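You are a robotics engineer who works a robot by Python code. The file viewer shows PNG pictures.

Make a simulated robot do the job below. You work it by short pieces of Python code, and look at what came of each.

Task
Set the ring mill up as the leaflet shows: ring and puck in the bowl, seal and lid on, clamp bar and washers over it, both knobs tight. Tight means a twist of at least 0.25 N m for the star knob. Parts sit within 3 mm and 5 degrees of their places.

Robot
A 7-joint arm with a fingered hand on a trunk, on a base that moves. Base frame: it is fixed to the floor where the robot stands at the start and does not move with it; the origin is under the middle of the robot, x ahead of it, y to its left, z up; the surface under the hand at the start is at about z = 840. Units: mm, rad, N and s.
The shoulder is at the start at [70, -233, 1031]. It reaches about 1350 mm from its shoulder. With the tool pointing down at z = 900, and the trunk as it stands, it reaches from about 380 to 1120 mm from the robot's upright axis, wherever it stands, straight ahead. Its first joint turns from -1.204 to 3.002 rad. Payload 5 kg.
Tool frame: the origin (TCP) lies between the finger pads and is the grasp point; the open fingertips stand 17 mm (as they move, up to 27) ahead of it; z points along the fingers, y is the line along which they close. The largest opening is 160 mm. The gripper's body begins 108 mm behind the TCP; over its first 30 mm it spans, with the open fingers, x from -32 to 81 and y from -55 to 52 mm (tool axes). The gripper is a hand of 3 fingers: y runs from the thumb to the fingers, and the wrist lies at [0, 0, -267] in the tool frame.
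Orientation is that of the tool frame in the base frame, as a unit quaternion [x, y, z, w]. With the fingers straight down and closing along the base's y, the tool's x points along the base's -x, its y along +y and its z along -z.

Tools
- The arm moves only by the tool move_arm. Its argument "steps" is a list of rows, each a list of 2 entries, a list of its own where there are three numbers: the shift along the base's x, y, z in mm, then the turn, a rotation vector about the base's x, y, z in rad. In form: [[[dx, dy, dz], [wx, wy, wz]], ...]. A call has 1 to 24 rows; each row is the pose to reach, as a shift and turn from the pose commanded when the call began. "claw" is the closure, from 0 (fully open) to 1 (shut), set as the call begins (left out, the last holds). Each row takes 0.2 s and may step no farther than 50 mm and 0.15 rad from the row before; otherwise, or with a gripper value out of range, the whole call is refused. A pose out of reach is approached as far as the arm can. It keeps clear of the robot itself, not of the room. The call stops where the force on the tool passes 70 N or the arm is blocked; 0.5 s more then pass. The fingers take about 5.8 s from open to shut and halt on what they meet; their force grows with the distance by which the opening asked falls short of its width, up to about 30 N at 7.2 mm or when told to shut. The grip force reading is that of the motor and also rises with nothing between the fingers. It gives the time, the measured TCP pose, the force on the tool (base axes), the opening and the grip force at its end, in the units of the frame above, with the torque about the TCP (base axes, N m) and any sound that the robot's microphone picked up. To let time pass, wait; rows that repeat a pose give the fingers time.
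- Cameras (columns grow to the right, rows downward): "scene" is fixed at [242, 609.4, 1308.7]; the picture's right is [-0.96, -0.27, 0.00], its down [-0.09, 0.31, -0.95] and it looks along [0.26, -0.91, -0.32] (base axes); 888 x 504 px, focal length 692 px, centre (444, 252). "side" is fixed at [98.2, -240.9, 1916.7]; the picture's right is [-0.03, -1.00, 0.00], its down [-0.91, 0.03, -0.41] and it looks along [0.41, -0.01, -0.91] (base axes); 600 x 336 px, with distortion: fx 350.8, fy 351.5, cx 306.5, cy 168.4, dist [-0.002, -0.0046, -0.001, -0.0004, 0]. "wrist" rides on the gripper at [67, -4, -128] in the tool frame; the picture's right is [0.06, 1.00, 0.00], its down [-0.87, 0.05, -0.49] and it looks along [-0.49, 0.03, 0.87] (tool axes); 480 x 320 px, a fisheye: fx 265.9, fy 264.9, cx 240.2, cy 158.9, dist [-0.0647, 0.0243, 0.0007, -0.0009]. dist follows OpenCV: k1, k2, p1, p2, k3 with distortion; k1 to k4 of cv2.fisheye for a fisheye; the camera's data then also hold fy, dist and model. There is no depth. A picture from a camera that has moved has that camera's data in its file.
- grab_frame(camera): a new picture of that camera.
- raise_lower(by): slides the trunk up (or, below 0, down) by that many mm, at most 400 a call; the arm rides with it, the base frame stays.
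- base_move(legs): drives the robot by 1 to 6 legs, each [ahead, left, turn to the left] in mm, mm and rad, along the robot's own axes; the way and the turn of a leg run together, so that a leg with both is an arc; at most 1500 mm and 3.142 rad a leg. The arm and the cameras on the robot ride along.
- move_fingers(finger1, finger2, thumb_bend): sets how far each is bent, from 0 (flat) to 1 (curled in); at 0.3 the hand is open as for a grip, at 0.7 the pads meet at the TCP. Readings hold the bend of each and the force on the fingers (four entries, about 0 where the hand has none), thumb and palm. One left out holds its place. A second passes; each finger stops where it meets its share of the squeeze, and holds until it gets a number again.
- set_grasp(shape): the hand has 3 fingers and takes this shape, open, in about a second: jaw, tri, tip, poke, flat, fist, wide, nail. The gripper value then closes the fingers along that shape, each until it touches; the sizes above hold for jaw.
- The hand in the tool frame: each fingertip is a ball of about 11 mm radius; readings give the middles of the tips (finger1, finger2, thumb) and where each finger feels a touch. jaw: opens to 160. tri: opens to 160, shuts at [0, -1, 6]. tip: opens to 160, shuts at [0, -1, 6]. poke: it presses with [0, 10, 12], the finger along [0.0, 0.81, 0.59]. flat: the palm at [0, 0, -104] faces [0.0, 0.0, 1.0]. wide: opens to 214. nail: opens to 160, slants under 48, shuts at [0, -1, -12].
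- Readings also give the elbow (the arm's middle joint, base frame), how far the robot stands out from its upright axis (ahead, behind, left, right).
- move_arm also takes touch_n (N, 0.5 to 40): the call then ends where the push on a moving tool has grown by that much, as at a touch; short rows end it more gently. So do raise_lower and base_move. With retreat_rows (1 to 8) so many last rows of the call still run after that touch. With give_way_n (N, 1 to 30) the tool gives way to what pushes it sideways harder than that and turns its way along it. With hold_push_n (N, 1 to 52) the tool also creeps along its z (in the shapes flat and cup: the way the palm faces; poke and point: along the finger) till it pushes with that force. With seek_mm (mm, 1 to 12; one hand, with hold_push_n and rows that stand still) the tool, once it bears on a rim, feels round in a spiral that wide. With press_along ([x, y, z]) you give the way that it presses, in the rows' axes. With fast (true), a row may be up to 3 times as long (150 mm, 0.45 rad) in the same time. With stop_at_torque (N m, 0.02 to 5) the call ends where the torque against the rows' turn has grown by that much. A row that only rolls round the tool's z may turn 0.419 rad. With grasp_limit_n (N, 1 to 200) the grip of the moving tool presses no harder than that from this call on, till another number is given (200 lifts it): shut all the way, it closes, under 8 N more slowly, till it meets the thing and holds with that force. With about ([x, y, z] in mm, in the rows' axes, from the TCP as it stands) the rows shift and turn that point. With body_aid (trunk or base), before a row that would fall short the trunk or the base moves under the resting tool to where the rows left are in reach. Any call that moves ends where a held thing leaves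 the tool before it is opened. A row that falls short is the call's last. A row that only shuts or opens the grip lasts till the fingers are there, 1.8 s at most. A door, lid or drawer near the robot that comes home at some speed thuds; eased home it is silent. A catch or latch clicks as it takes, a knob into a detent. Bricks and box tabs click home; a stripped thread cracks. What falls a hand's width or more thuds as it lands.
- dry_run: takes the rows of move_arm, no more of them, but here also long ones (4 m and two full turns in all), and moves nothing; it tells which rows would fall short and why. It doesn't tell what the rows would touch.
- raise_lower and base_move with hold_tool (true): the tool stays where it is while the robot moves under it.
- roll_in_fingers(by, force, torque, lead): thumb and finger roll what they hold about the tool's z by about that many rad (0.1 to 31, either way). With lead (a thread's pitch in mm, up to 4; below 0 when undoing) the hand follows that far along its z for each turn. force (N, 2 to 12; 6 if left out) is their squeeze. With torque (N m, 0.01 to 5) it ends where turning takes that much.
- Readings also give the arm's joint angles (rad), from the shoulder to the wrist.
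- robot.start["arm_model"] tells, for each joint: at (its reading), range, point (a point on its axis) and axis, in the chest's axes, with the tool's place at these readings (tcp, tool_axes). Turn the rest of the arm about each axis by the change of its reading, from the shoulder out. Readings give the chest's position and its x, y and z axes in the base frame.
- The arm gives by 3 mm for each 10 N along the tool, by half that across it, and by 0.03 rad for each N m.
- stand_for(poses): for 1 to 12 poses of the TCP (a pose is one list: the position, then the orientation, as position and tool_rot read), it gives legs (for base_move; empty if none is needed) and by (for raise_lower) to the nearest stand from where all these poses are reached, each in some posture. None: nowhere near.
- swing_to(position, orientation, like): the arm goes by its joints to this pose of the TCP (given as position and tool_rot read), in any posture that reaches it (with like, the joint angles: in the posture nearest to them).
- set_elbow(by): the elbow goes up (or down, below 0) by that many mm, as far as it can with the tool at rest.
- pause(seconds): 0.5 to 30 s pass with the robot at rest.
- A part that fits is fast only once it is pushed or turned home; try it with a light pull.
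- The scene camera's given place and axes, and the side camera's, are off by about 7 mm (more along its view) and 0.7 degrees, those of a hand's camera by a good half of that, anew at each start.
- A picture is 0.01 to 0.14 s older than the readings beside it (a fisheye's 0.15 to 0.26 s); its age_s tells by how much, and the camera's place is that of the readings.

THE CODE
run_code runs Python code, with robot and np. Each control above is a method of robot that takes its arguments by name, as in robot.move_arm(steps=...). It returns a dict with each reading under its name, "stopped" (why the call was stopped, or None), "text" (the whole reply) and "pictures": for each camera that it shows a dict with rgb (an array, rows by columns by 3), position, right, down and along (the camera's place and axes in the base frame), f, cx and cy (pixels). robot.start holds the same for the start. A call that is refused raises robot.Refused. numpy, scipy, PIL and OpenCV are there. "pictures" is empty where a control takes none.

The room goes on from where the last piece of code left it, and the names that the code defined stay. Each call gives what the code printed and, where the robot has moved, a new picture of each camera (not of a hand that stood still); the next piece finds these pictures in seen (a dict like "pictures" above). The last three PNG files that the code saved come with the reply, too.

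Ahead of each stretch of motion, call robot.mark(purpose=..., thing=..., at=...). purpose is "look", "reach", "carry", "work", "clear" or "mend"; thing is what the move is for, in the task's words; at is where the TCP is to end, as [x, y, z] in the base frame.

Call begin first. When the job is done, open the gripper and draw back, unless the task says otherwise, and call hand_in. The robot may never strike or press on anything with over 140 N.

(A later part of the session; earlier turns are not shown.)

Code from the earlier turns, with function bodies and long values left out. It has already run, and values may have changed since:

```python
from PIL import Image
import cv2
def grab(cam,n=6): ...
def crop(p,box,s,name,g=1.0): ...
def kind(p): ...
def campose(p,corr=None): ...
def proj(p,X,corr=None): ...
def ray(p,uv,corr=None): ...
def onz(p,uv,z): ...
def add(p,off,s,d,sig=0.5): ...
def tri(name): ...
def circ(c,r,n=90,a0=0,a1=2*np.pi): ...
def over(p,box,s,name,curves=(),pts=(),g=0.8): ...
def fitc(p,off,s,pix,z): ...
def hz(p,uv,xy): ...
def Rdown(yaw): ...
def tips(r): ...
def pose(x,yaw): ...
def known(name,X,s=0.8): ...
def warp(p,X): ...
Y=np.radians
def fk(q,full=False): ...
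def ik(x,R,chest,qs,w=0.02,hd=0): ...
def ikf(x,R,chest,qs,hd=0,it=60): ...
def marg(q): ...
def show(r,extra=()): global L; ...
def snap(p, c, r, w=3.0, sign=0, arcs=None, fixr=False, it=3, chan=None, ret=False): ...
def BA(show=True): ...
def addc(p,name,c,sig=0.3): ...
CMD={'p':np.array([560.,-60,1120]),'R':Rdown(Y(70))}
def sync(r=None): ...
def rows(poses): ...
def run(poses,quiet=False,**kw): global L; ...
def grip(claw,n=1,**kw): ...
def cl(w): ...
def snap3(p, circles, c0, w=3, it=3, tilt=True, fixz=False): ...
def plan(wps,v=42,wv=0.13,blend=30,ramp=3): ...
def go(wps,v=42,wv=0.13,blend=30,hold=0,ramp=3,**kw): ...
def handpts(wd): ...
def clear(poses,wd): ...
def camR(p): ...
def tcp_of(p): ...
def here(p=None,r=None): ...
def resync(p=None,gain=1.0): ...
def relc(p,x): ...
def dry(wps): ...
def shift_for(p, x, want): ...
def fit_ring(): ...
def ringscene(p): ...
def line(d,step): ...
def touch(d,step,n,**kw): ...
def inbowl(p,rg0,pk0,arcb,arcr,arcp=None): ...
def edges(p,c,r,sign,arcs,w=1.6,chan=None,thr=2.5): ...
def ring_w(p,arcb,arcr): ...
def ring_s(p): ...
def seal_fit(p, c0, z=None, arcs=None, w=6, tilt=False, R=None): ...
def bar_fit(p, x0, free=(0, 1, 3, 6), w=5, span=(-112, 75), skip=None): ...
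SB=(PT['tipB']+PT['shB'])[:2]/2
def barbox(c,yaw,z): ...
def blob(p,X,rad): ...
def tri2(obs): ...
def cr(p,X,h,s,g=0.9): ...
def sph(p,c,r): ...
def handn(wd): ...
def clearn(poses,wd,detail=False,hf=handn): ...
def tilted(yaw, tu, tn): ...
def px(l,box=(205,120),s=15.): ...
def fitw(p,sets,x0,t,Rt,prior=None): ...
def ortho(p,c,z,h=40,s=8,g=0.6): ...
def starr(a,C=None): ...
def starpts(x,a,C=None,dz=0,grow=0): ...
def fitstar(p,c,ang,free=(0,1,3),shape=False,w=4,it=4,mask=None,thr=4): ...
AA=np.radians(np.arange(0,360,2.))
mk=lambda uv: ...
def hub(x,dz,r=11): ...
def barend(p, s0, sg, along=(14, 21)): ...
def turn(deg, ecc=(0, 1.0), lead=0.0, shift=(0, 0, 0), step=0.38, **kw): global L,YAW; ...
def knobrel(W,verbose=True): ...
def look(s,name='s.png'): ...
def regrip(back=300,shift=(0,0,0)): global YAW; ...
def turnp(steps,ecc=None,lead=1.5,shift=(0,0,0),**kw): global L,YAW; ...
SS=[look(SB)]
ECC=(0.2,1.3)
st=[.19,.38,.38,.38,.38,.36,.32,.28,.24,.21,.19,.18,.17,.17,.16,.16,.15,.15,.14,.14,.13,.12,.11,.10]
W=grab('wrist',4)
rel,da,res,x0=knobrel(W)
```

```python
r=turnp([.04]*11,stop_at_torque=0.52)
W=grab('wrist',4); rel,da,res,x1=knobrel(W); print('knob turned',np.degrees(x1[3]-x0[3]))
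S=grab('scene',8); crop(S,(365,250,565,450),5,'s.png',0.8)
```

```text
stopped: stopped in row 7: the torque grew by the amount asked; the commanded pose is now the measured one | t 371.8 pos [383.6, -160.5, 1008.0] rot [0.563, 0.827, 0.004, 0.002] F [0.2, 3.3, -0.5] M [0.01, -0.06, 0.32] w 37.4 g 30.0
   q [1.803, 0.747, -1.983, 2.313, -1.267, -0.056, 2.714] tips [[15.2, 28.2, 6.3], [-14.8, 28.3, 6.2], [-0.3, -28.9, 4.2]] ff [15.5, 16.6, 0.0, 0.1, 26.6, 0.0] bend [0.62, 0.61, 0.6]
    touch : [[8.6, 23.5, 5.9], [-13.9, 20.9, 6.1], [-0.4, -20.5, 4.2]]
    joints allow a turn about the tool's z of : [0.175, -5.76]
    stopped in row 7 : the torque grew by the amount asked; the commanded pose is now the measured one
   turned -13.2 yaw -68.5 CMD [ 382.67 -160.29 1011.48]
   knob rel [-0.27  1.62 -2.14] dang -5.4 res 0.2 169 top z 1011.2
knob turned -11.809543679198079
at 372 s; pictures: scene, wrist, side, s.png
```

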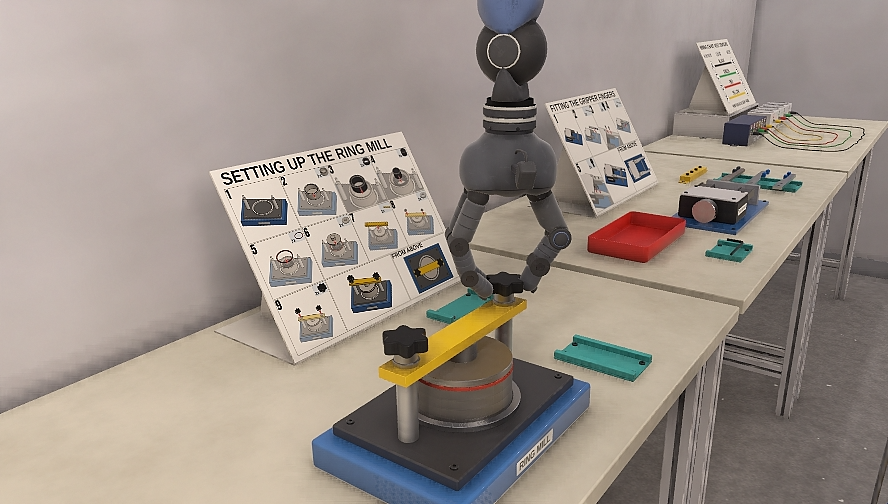

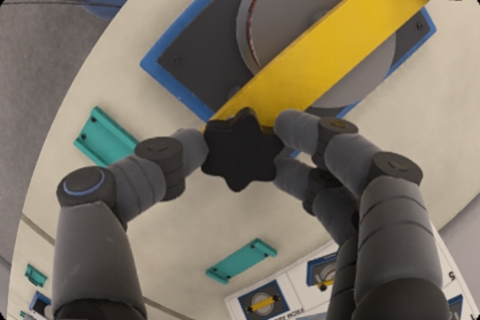

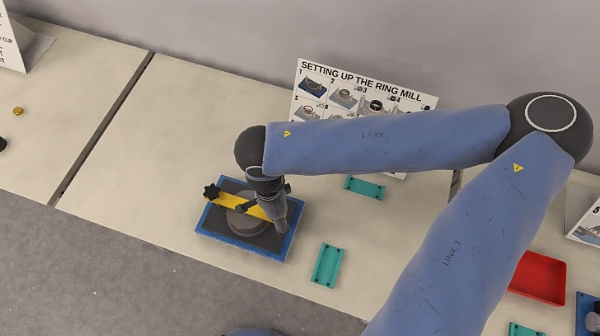

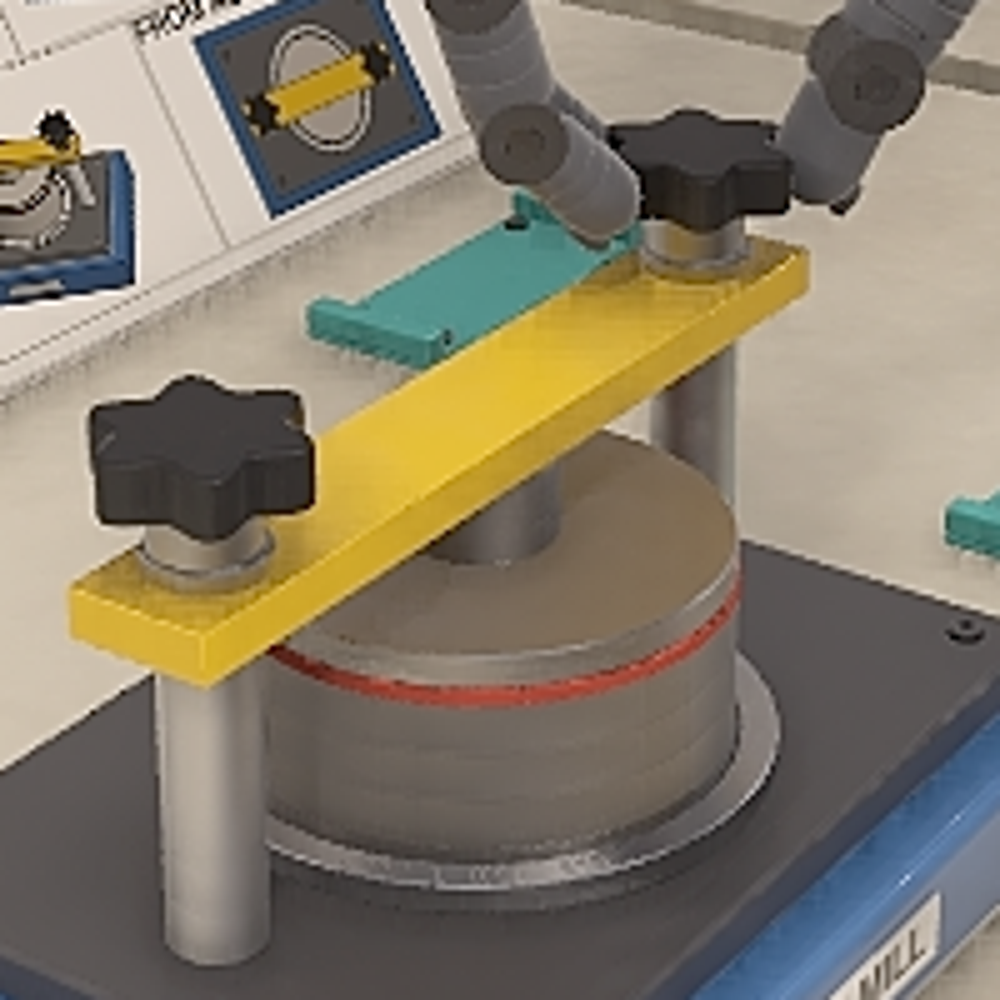

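```python
p0=CMD['p'].copy(); RA2=Rdown(Y(-6.2))
resync(W); p0=CMD['p'].copy()
tg=np.array([450.2,19.3,1010.8])-RA2.apply([0.1,1.4,0])
wps=[(p0+[0,0,42],None,1.7),(tg+[0,0,42],RA2),(tg+[0,0,27],RA2,2.0)]
if dry(wps+[(tg,RA2)]):
    robot.mark(purpose='clear',thing='second star knob',at=[float(v) for v in p0+[0,0,42]])
    grip(cl(58),1)
    robot.mark(purpose='reach',thing='first star knob',at=[float(v) for v in tg])
    r=go(wps,blend=18,ramp=2,hold=1); YAW=-6.2
    W=grab('wrist',2); t,Rt=tcp_of(W)
    x,_,res,n=fitstar(W,[450.2,19.3,1011.5],-6.2,free=(0,1,2,3),w=5,it=6); print(x[:3],np.degrees(x[3]),res,n,relc(W,x[:3])); xk=x
    over(W,(180,70,310,190),8,'w.png',[starpts(x,AA)],g=0.5)
```

```text
resync [ 0.47 -0.07 -2.95]
dry: every row is in reach
stopped: None | t 373.1 pos [383.4, -160.9, 1007.8] rot [0.566, 0.824, 0.004, 0.001] F [-0.1, -0.1, -0.1] M [0.01, -0.01, -0.03] w 58.3 g 0.0
   q [1.803, 0.747, -1.983, 2.311, -1.269, -0.052, 2.724] tips [[15.6, 40.3, 6.3], [-15.2, 39.9, 7.1], [0.8, -40.5, 3.9]] ff [0.0, 0.0, 0.0, 0.0, 0.1, 0.0] bend [0.55, 0.55, 0.55]
    mean force : [-0.08, 1.12, 0.43]
    joints allow a turn about the tool's z of : [0.175, -5.76]
stopped: None | t 376.2 pos [451.4, 18.8, 1037.4] rot [0.059, 0.998, 0.003, -0.001] F [-0.4, 0.3, -0.8] M [-0.01, 0.01, 0.04] w 58.3 g 0.0
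   q [1.876, 0.372, -1.983, 2.075, -1.173, 0.105, 1.78] tips [[15.6, 40.3, 6.3], [-15.2, 39.9, 7.1], [0.8, -40.5, 3.9]] ff [0.0, 0.0, 0.0, 0.1, 0.2, 0.0] bend [0.55, 0.55, 0.55]
    joints allow a turn about the tool's z of : [1.222, -4.887]
[ 448.49   18.86 1010.94] -5.90431875606644 0.2 224 [ 1.26  0.49 27.84]
at 376 s; pictures: scene, wrist, side, w.png
```

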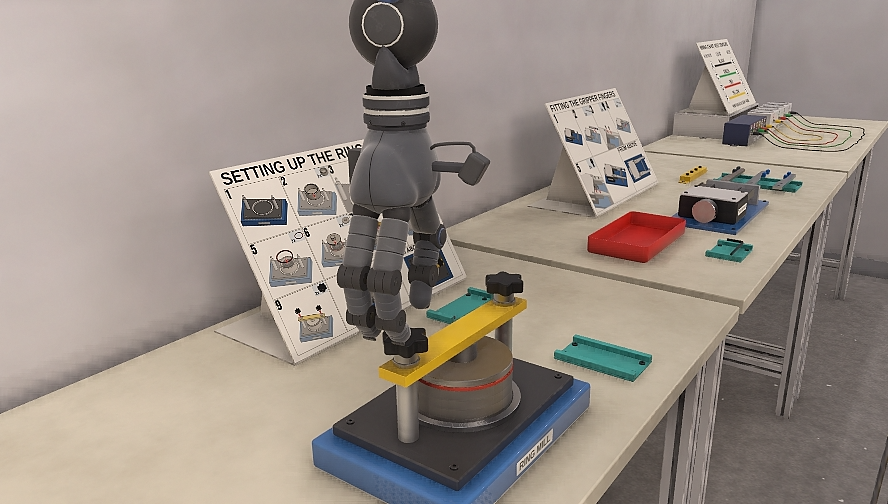

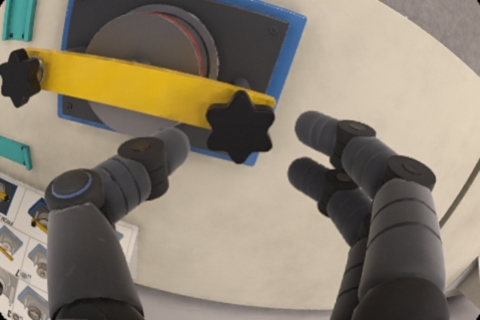

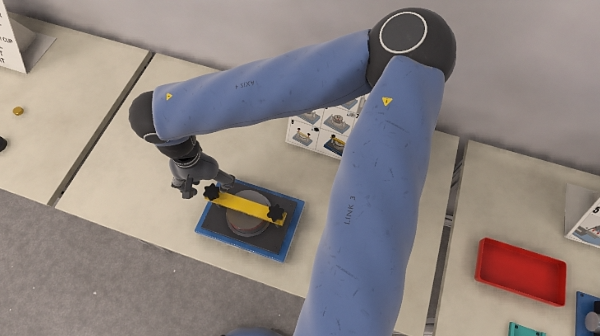

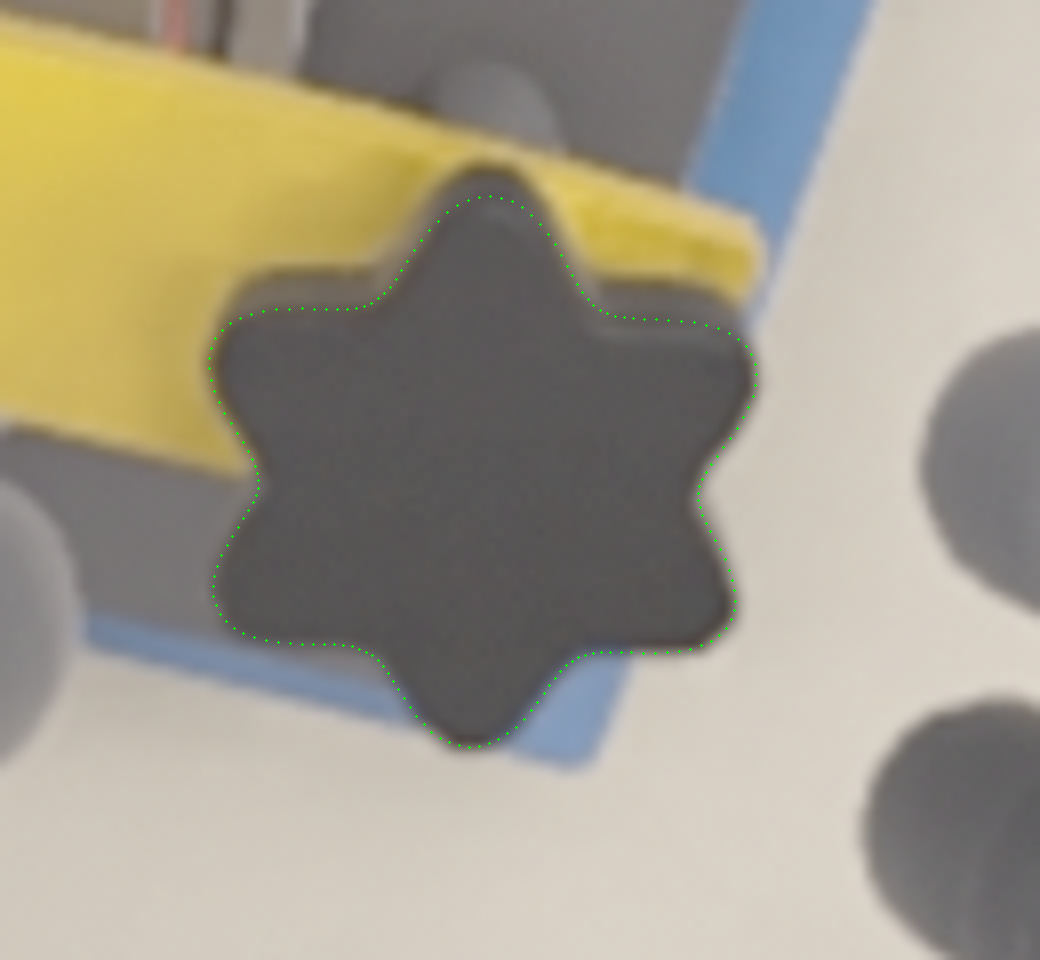

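```python
d=shift_for(W,xk[:3],[0.1,1.2,-0.6])
go([(CMD['p']+d,RA2)],v=12,ramp=1,claw=cl(52),quiet=True)
r=grip(1.0,2)
robot.mark(purpose='work',thing='first star knob',at=[float(v) for v in CMD['p']])
m0=r['moment'][2]
r=turnp([.03]*5,stop_at_torque=float(np.clip(0.52-m0,0.4,0.6)))
W=grab('wrist',4); rel,da,res,x1=knobrel(W); print('knob turned',np.degrees(x1[3]-xk[3]))
g=robot.grab_frame(camera='scene'); print({k:v for k,v in g.items() if k in('moment','contact_force','t')})
```

```text
stopped: None | t 378.5 pos [449.6, 17.5, 1007.6] rot [0.059, 0.998, 0.004, -0.001] F [-0.5, 0.5, -0.8] M [0.06, -0.01, 0.02] w 37.6 g 30.0
   q [1.834, 0.37, -2.0, 2.066, -1.161, 0.059, 1.772] tips [[14.5, 29.8, 5.7], [-16.0, 30.4, 6.0], [0.4, -28.8, 3.9]] ff [14.6, 13.7, 0.0, 0.1, 28.3, 0.0] bend [0.61, 0.6, 0.61]
    mean force : [-0.21, 0.37, 0.12]
    touch : [[11.6, 22.3, 6.3], [-12.6, 23.3, 5.4], [0.7, -20.9, 4.2]]
    joints allow a turn about the tool's z of : [1.222, -4.887]
stopped: None | t 380.5 pos [449.6, 17.8, 1007.7] rot [0.122, 0.993, 0.006, 0.001] F [1.0, -3.4, -0.2] M [-0.02, -0.04, 0.52] w 37.0 g 30.2
   q [1.829, 0.372, -1.995, 2.068, -1.162, 0.052, 1.902] tips [[15.0, 28.0, 5.5], [-16.0, 30.4, 6.0], [0.2, -31.0, 3.4]] ff [16.1, 12.9, 0.0, 0.0, 31.3, 0.0] bend [0.61, 0.6, 0.61]
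    touch : [[12.2, 21.8, 6.1], [-13.4, 22.7, 5.8], [-0.2, -21.0, 4.6]]
    joints allow a turn about the tool's z of : [1.047, -5.061]
   turned -8.6 yaw -14.8 CMD [ 448.67   17.5  1009.32]
   knob rel [-0.13  1.26 -1.32] dang 2.9 res 0.21 175 top z 1010.8
knob turned -5.501710841573816
{}
at 381 s; pictures: scene, wrist, side
```

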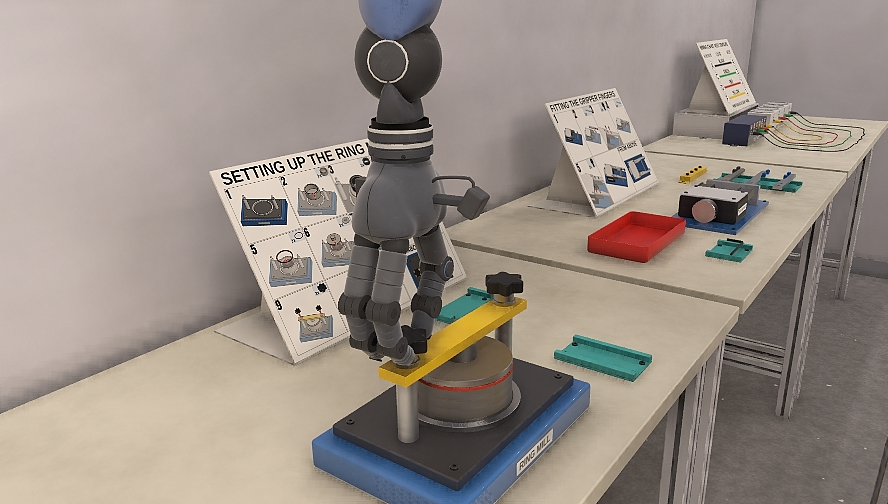

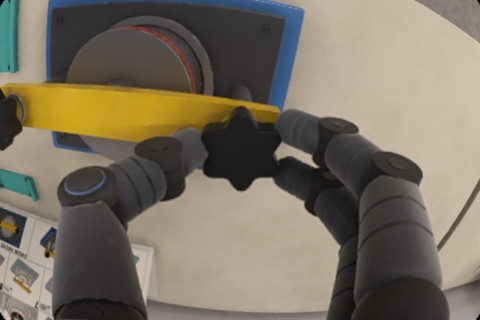

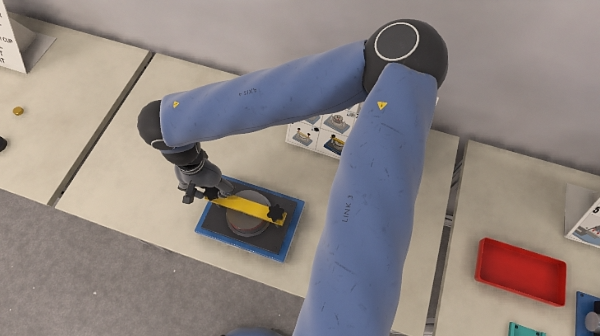

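```python
p0=CMD['p'].copy()
wps=[(p0+[0,0,50],None,1.5),(p0+[-10,40,150],None)]
if dry(wps):
    robot.mark(purpose='clear',thing='first star knob',at=[float(v) for v in wps[-1][0]])
    grip(cl(60),1)
    r=go(wps,blend=20,ramp=2,claw=0.0)
S=grab('scene',10); D=grab('side',10); W=grab('wrist',6)
crop(S,(300,240,600,500),4,'s.png',0.8); crop(W,(0,0,480,320),2.5,'w.png',0.8)
S0=robot.start['pictures']['scene']; D0=robot.start['pictures']['side']
a=np.vstack([S0['rgb'],S['rgb']]); b=cv2.resize(np.vstack([D0['rgb'],D['rgb']]),(900,1008)); Image.fromarray(np.hstack([a,b])).save('cmp.png')
```

```text
dry: every row is in reach
stopped: None | t 381.7 pos [449.6, 19.1, 1009.0] rot [0.132, 0.991, 0.008, 0.0] F [0.5, 0.1, -0.1] M [-0.01, -0.01, -0.01] w 58.9 g 0.1
   q [1.829, 0.374, -1.993, 2.07, -1.162, 0.051, 1.92] tips [[14.9, 39.8, 6.8], [-15.3, 39.3, 7.1], [0.2, -41.2, 5.0]] ff [0.1, 0.0, 0.0, 0.0, 0.1, 0.0] bend [0.55, 0.55, 0.55]
    mean force : [0.58, -0.87, -0.89]
    joints allow a turn about the tool's z of : [1.047, -5.061]
stopped: None | t 383.5 pos [440.2, 57.3, 1161.5] rot [0.132, 0.991, 0.008, 0.0] F [-0.2, -0.1, -0.1] M [0.0, 0.0, -0.01] w 158.7 g 0.1
   q [2.056, 0.326, -1.909, 2.086, -1.183, 0.304, 2.005] tips [[14.9, 90.4, 6.0], [-14.7, 90.5, 6.7], [0.8, -92.4, 3.6]] ff [0.0, 0.1, 0.0, 0.0, 0.0, 0.1] bend [0.3, 0.3, 0.31]
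    joints allow a turn about the tool's z of : [1.047, -5.061]
at 384 s; pictures: scene, wrist, side, s.png, w.png, cmp.png
```

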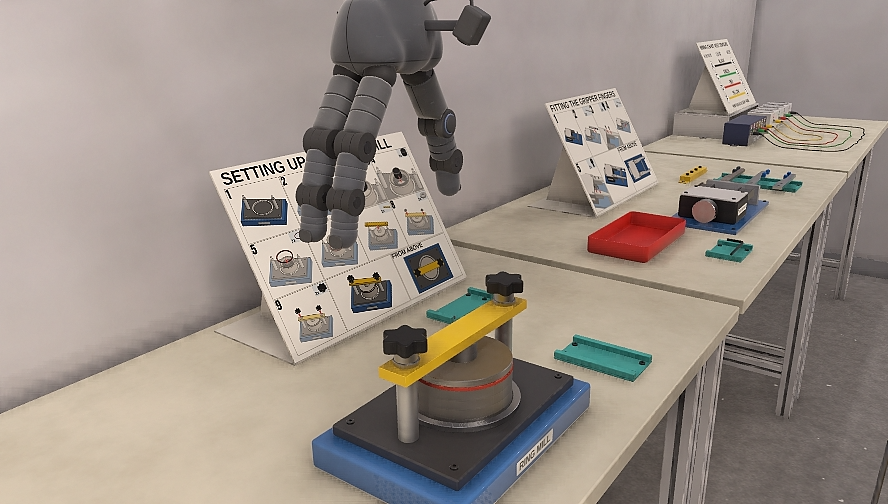

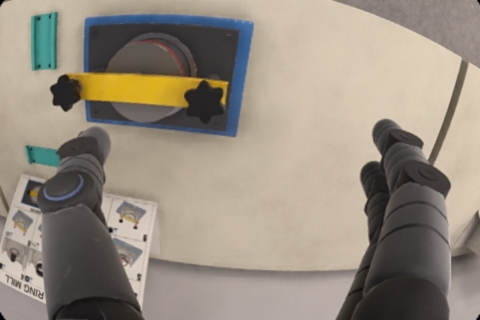

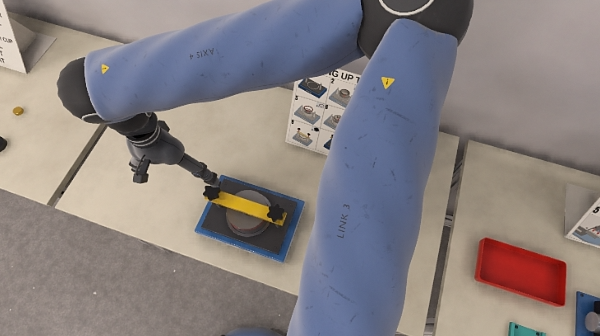

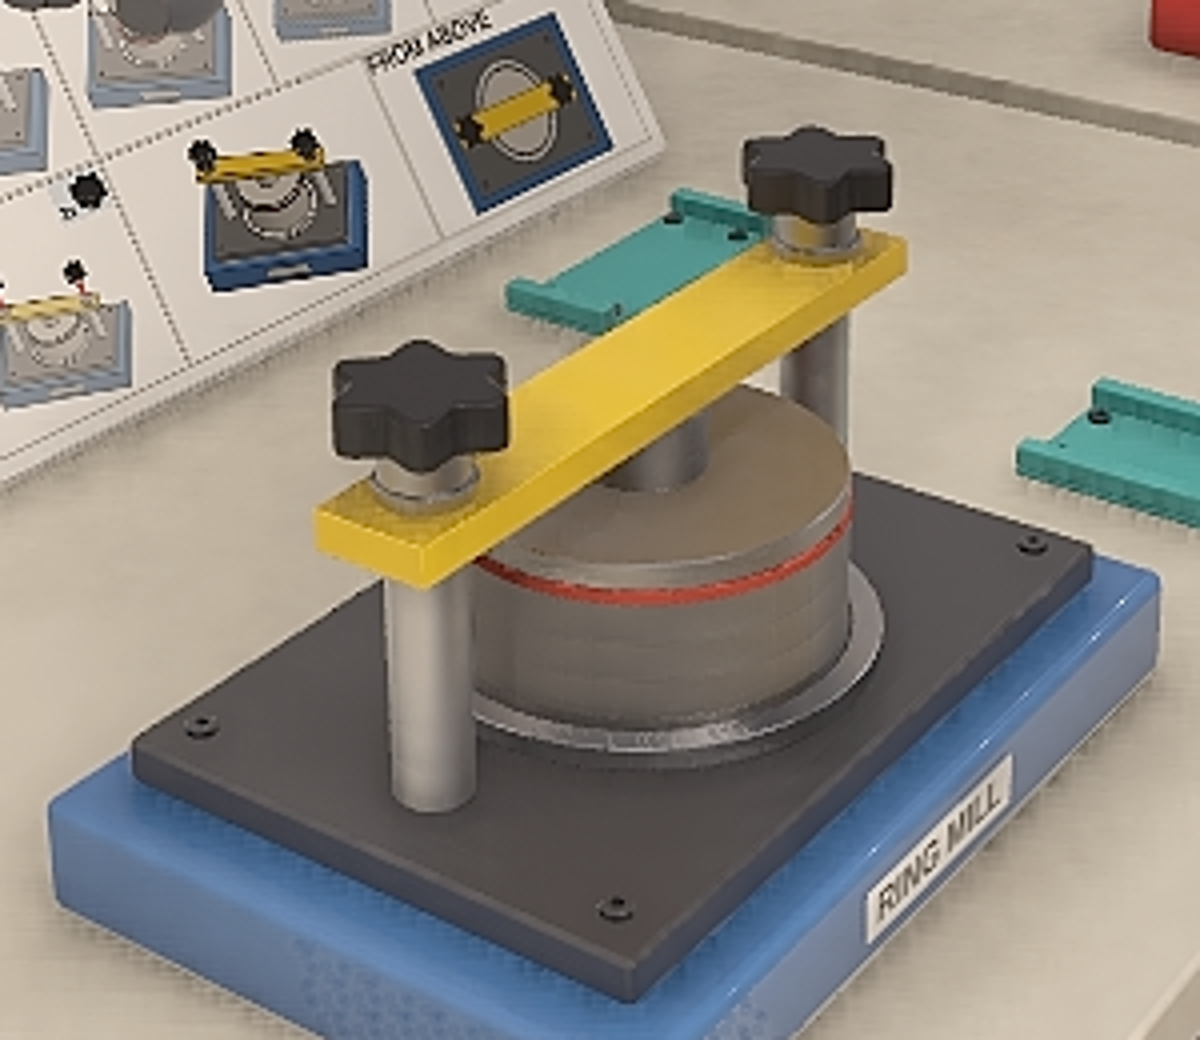

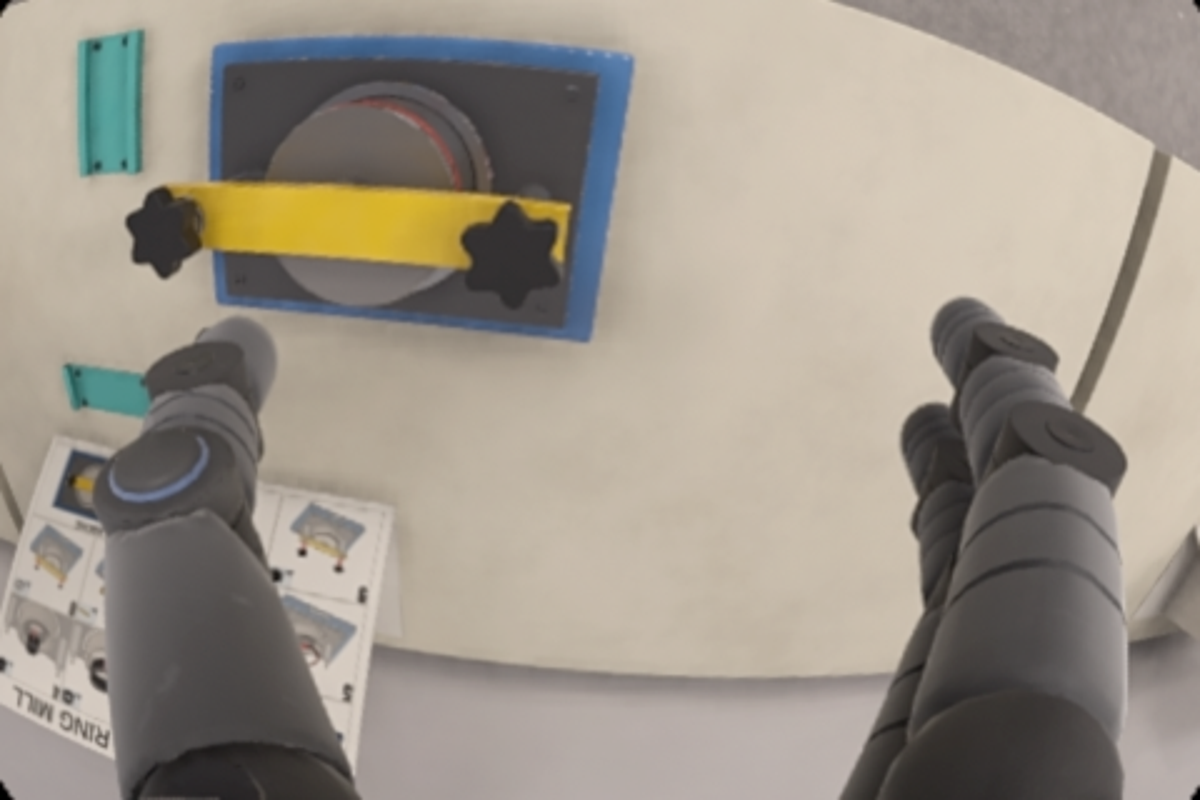

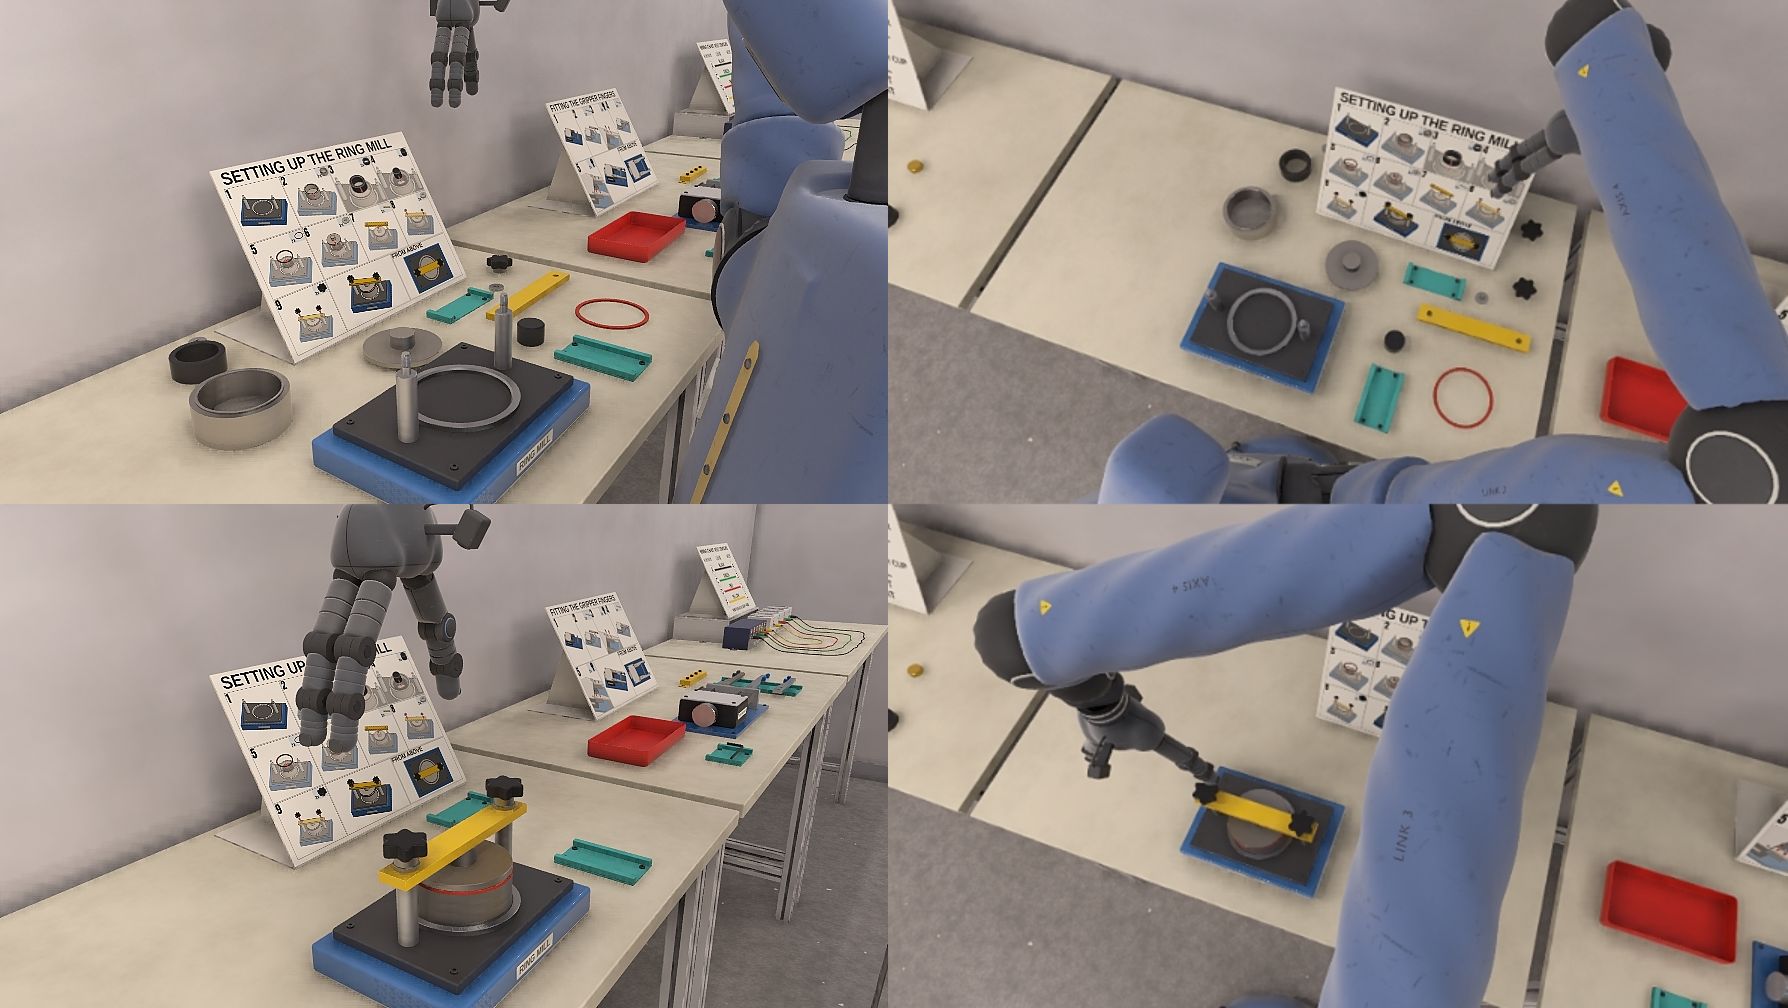

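Request:
hand_in()

```text
Handed in.
```

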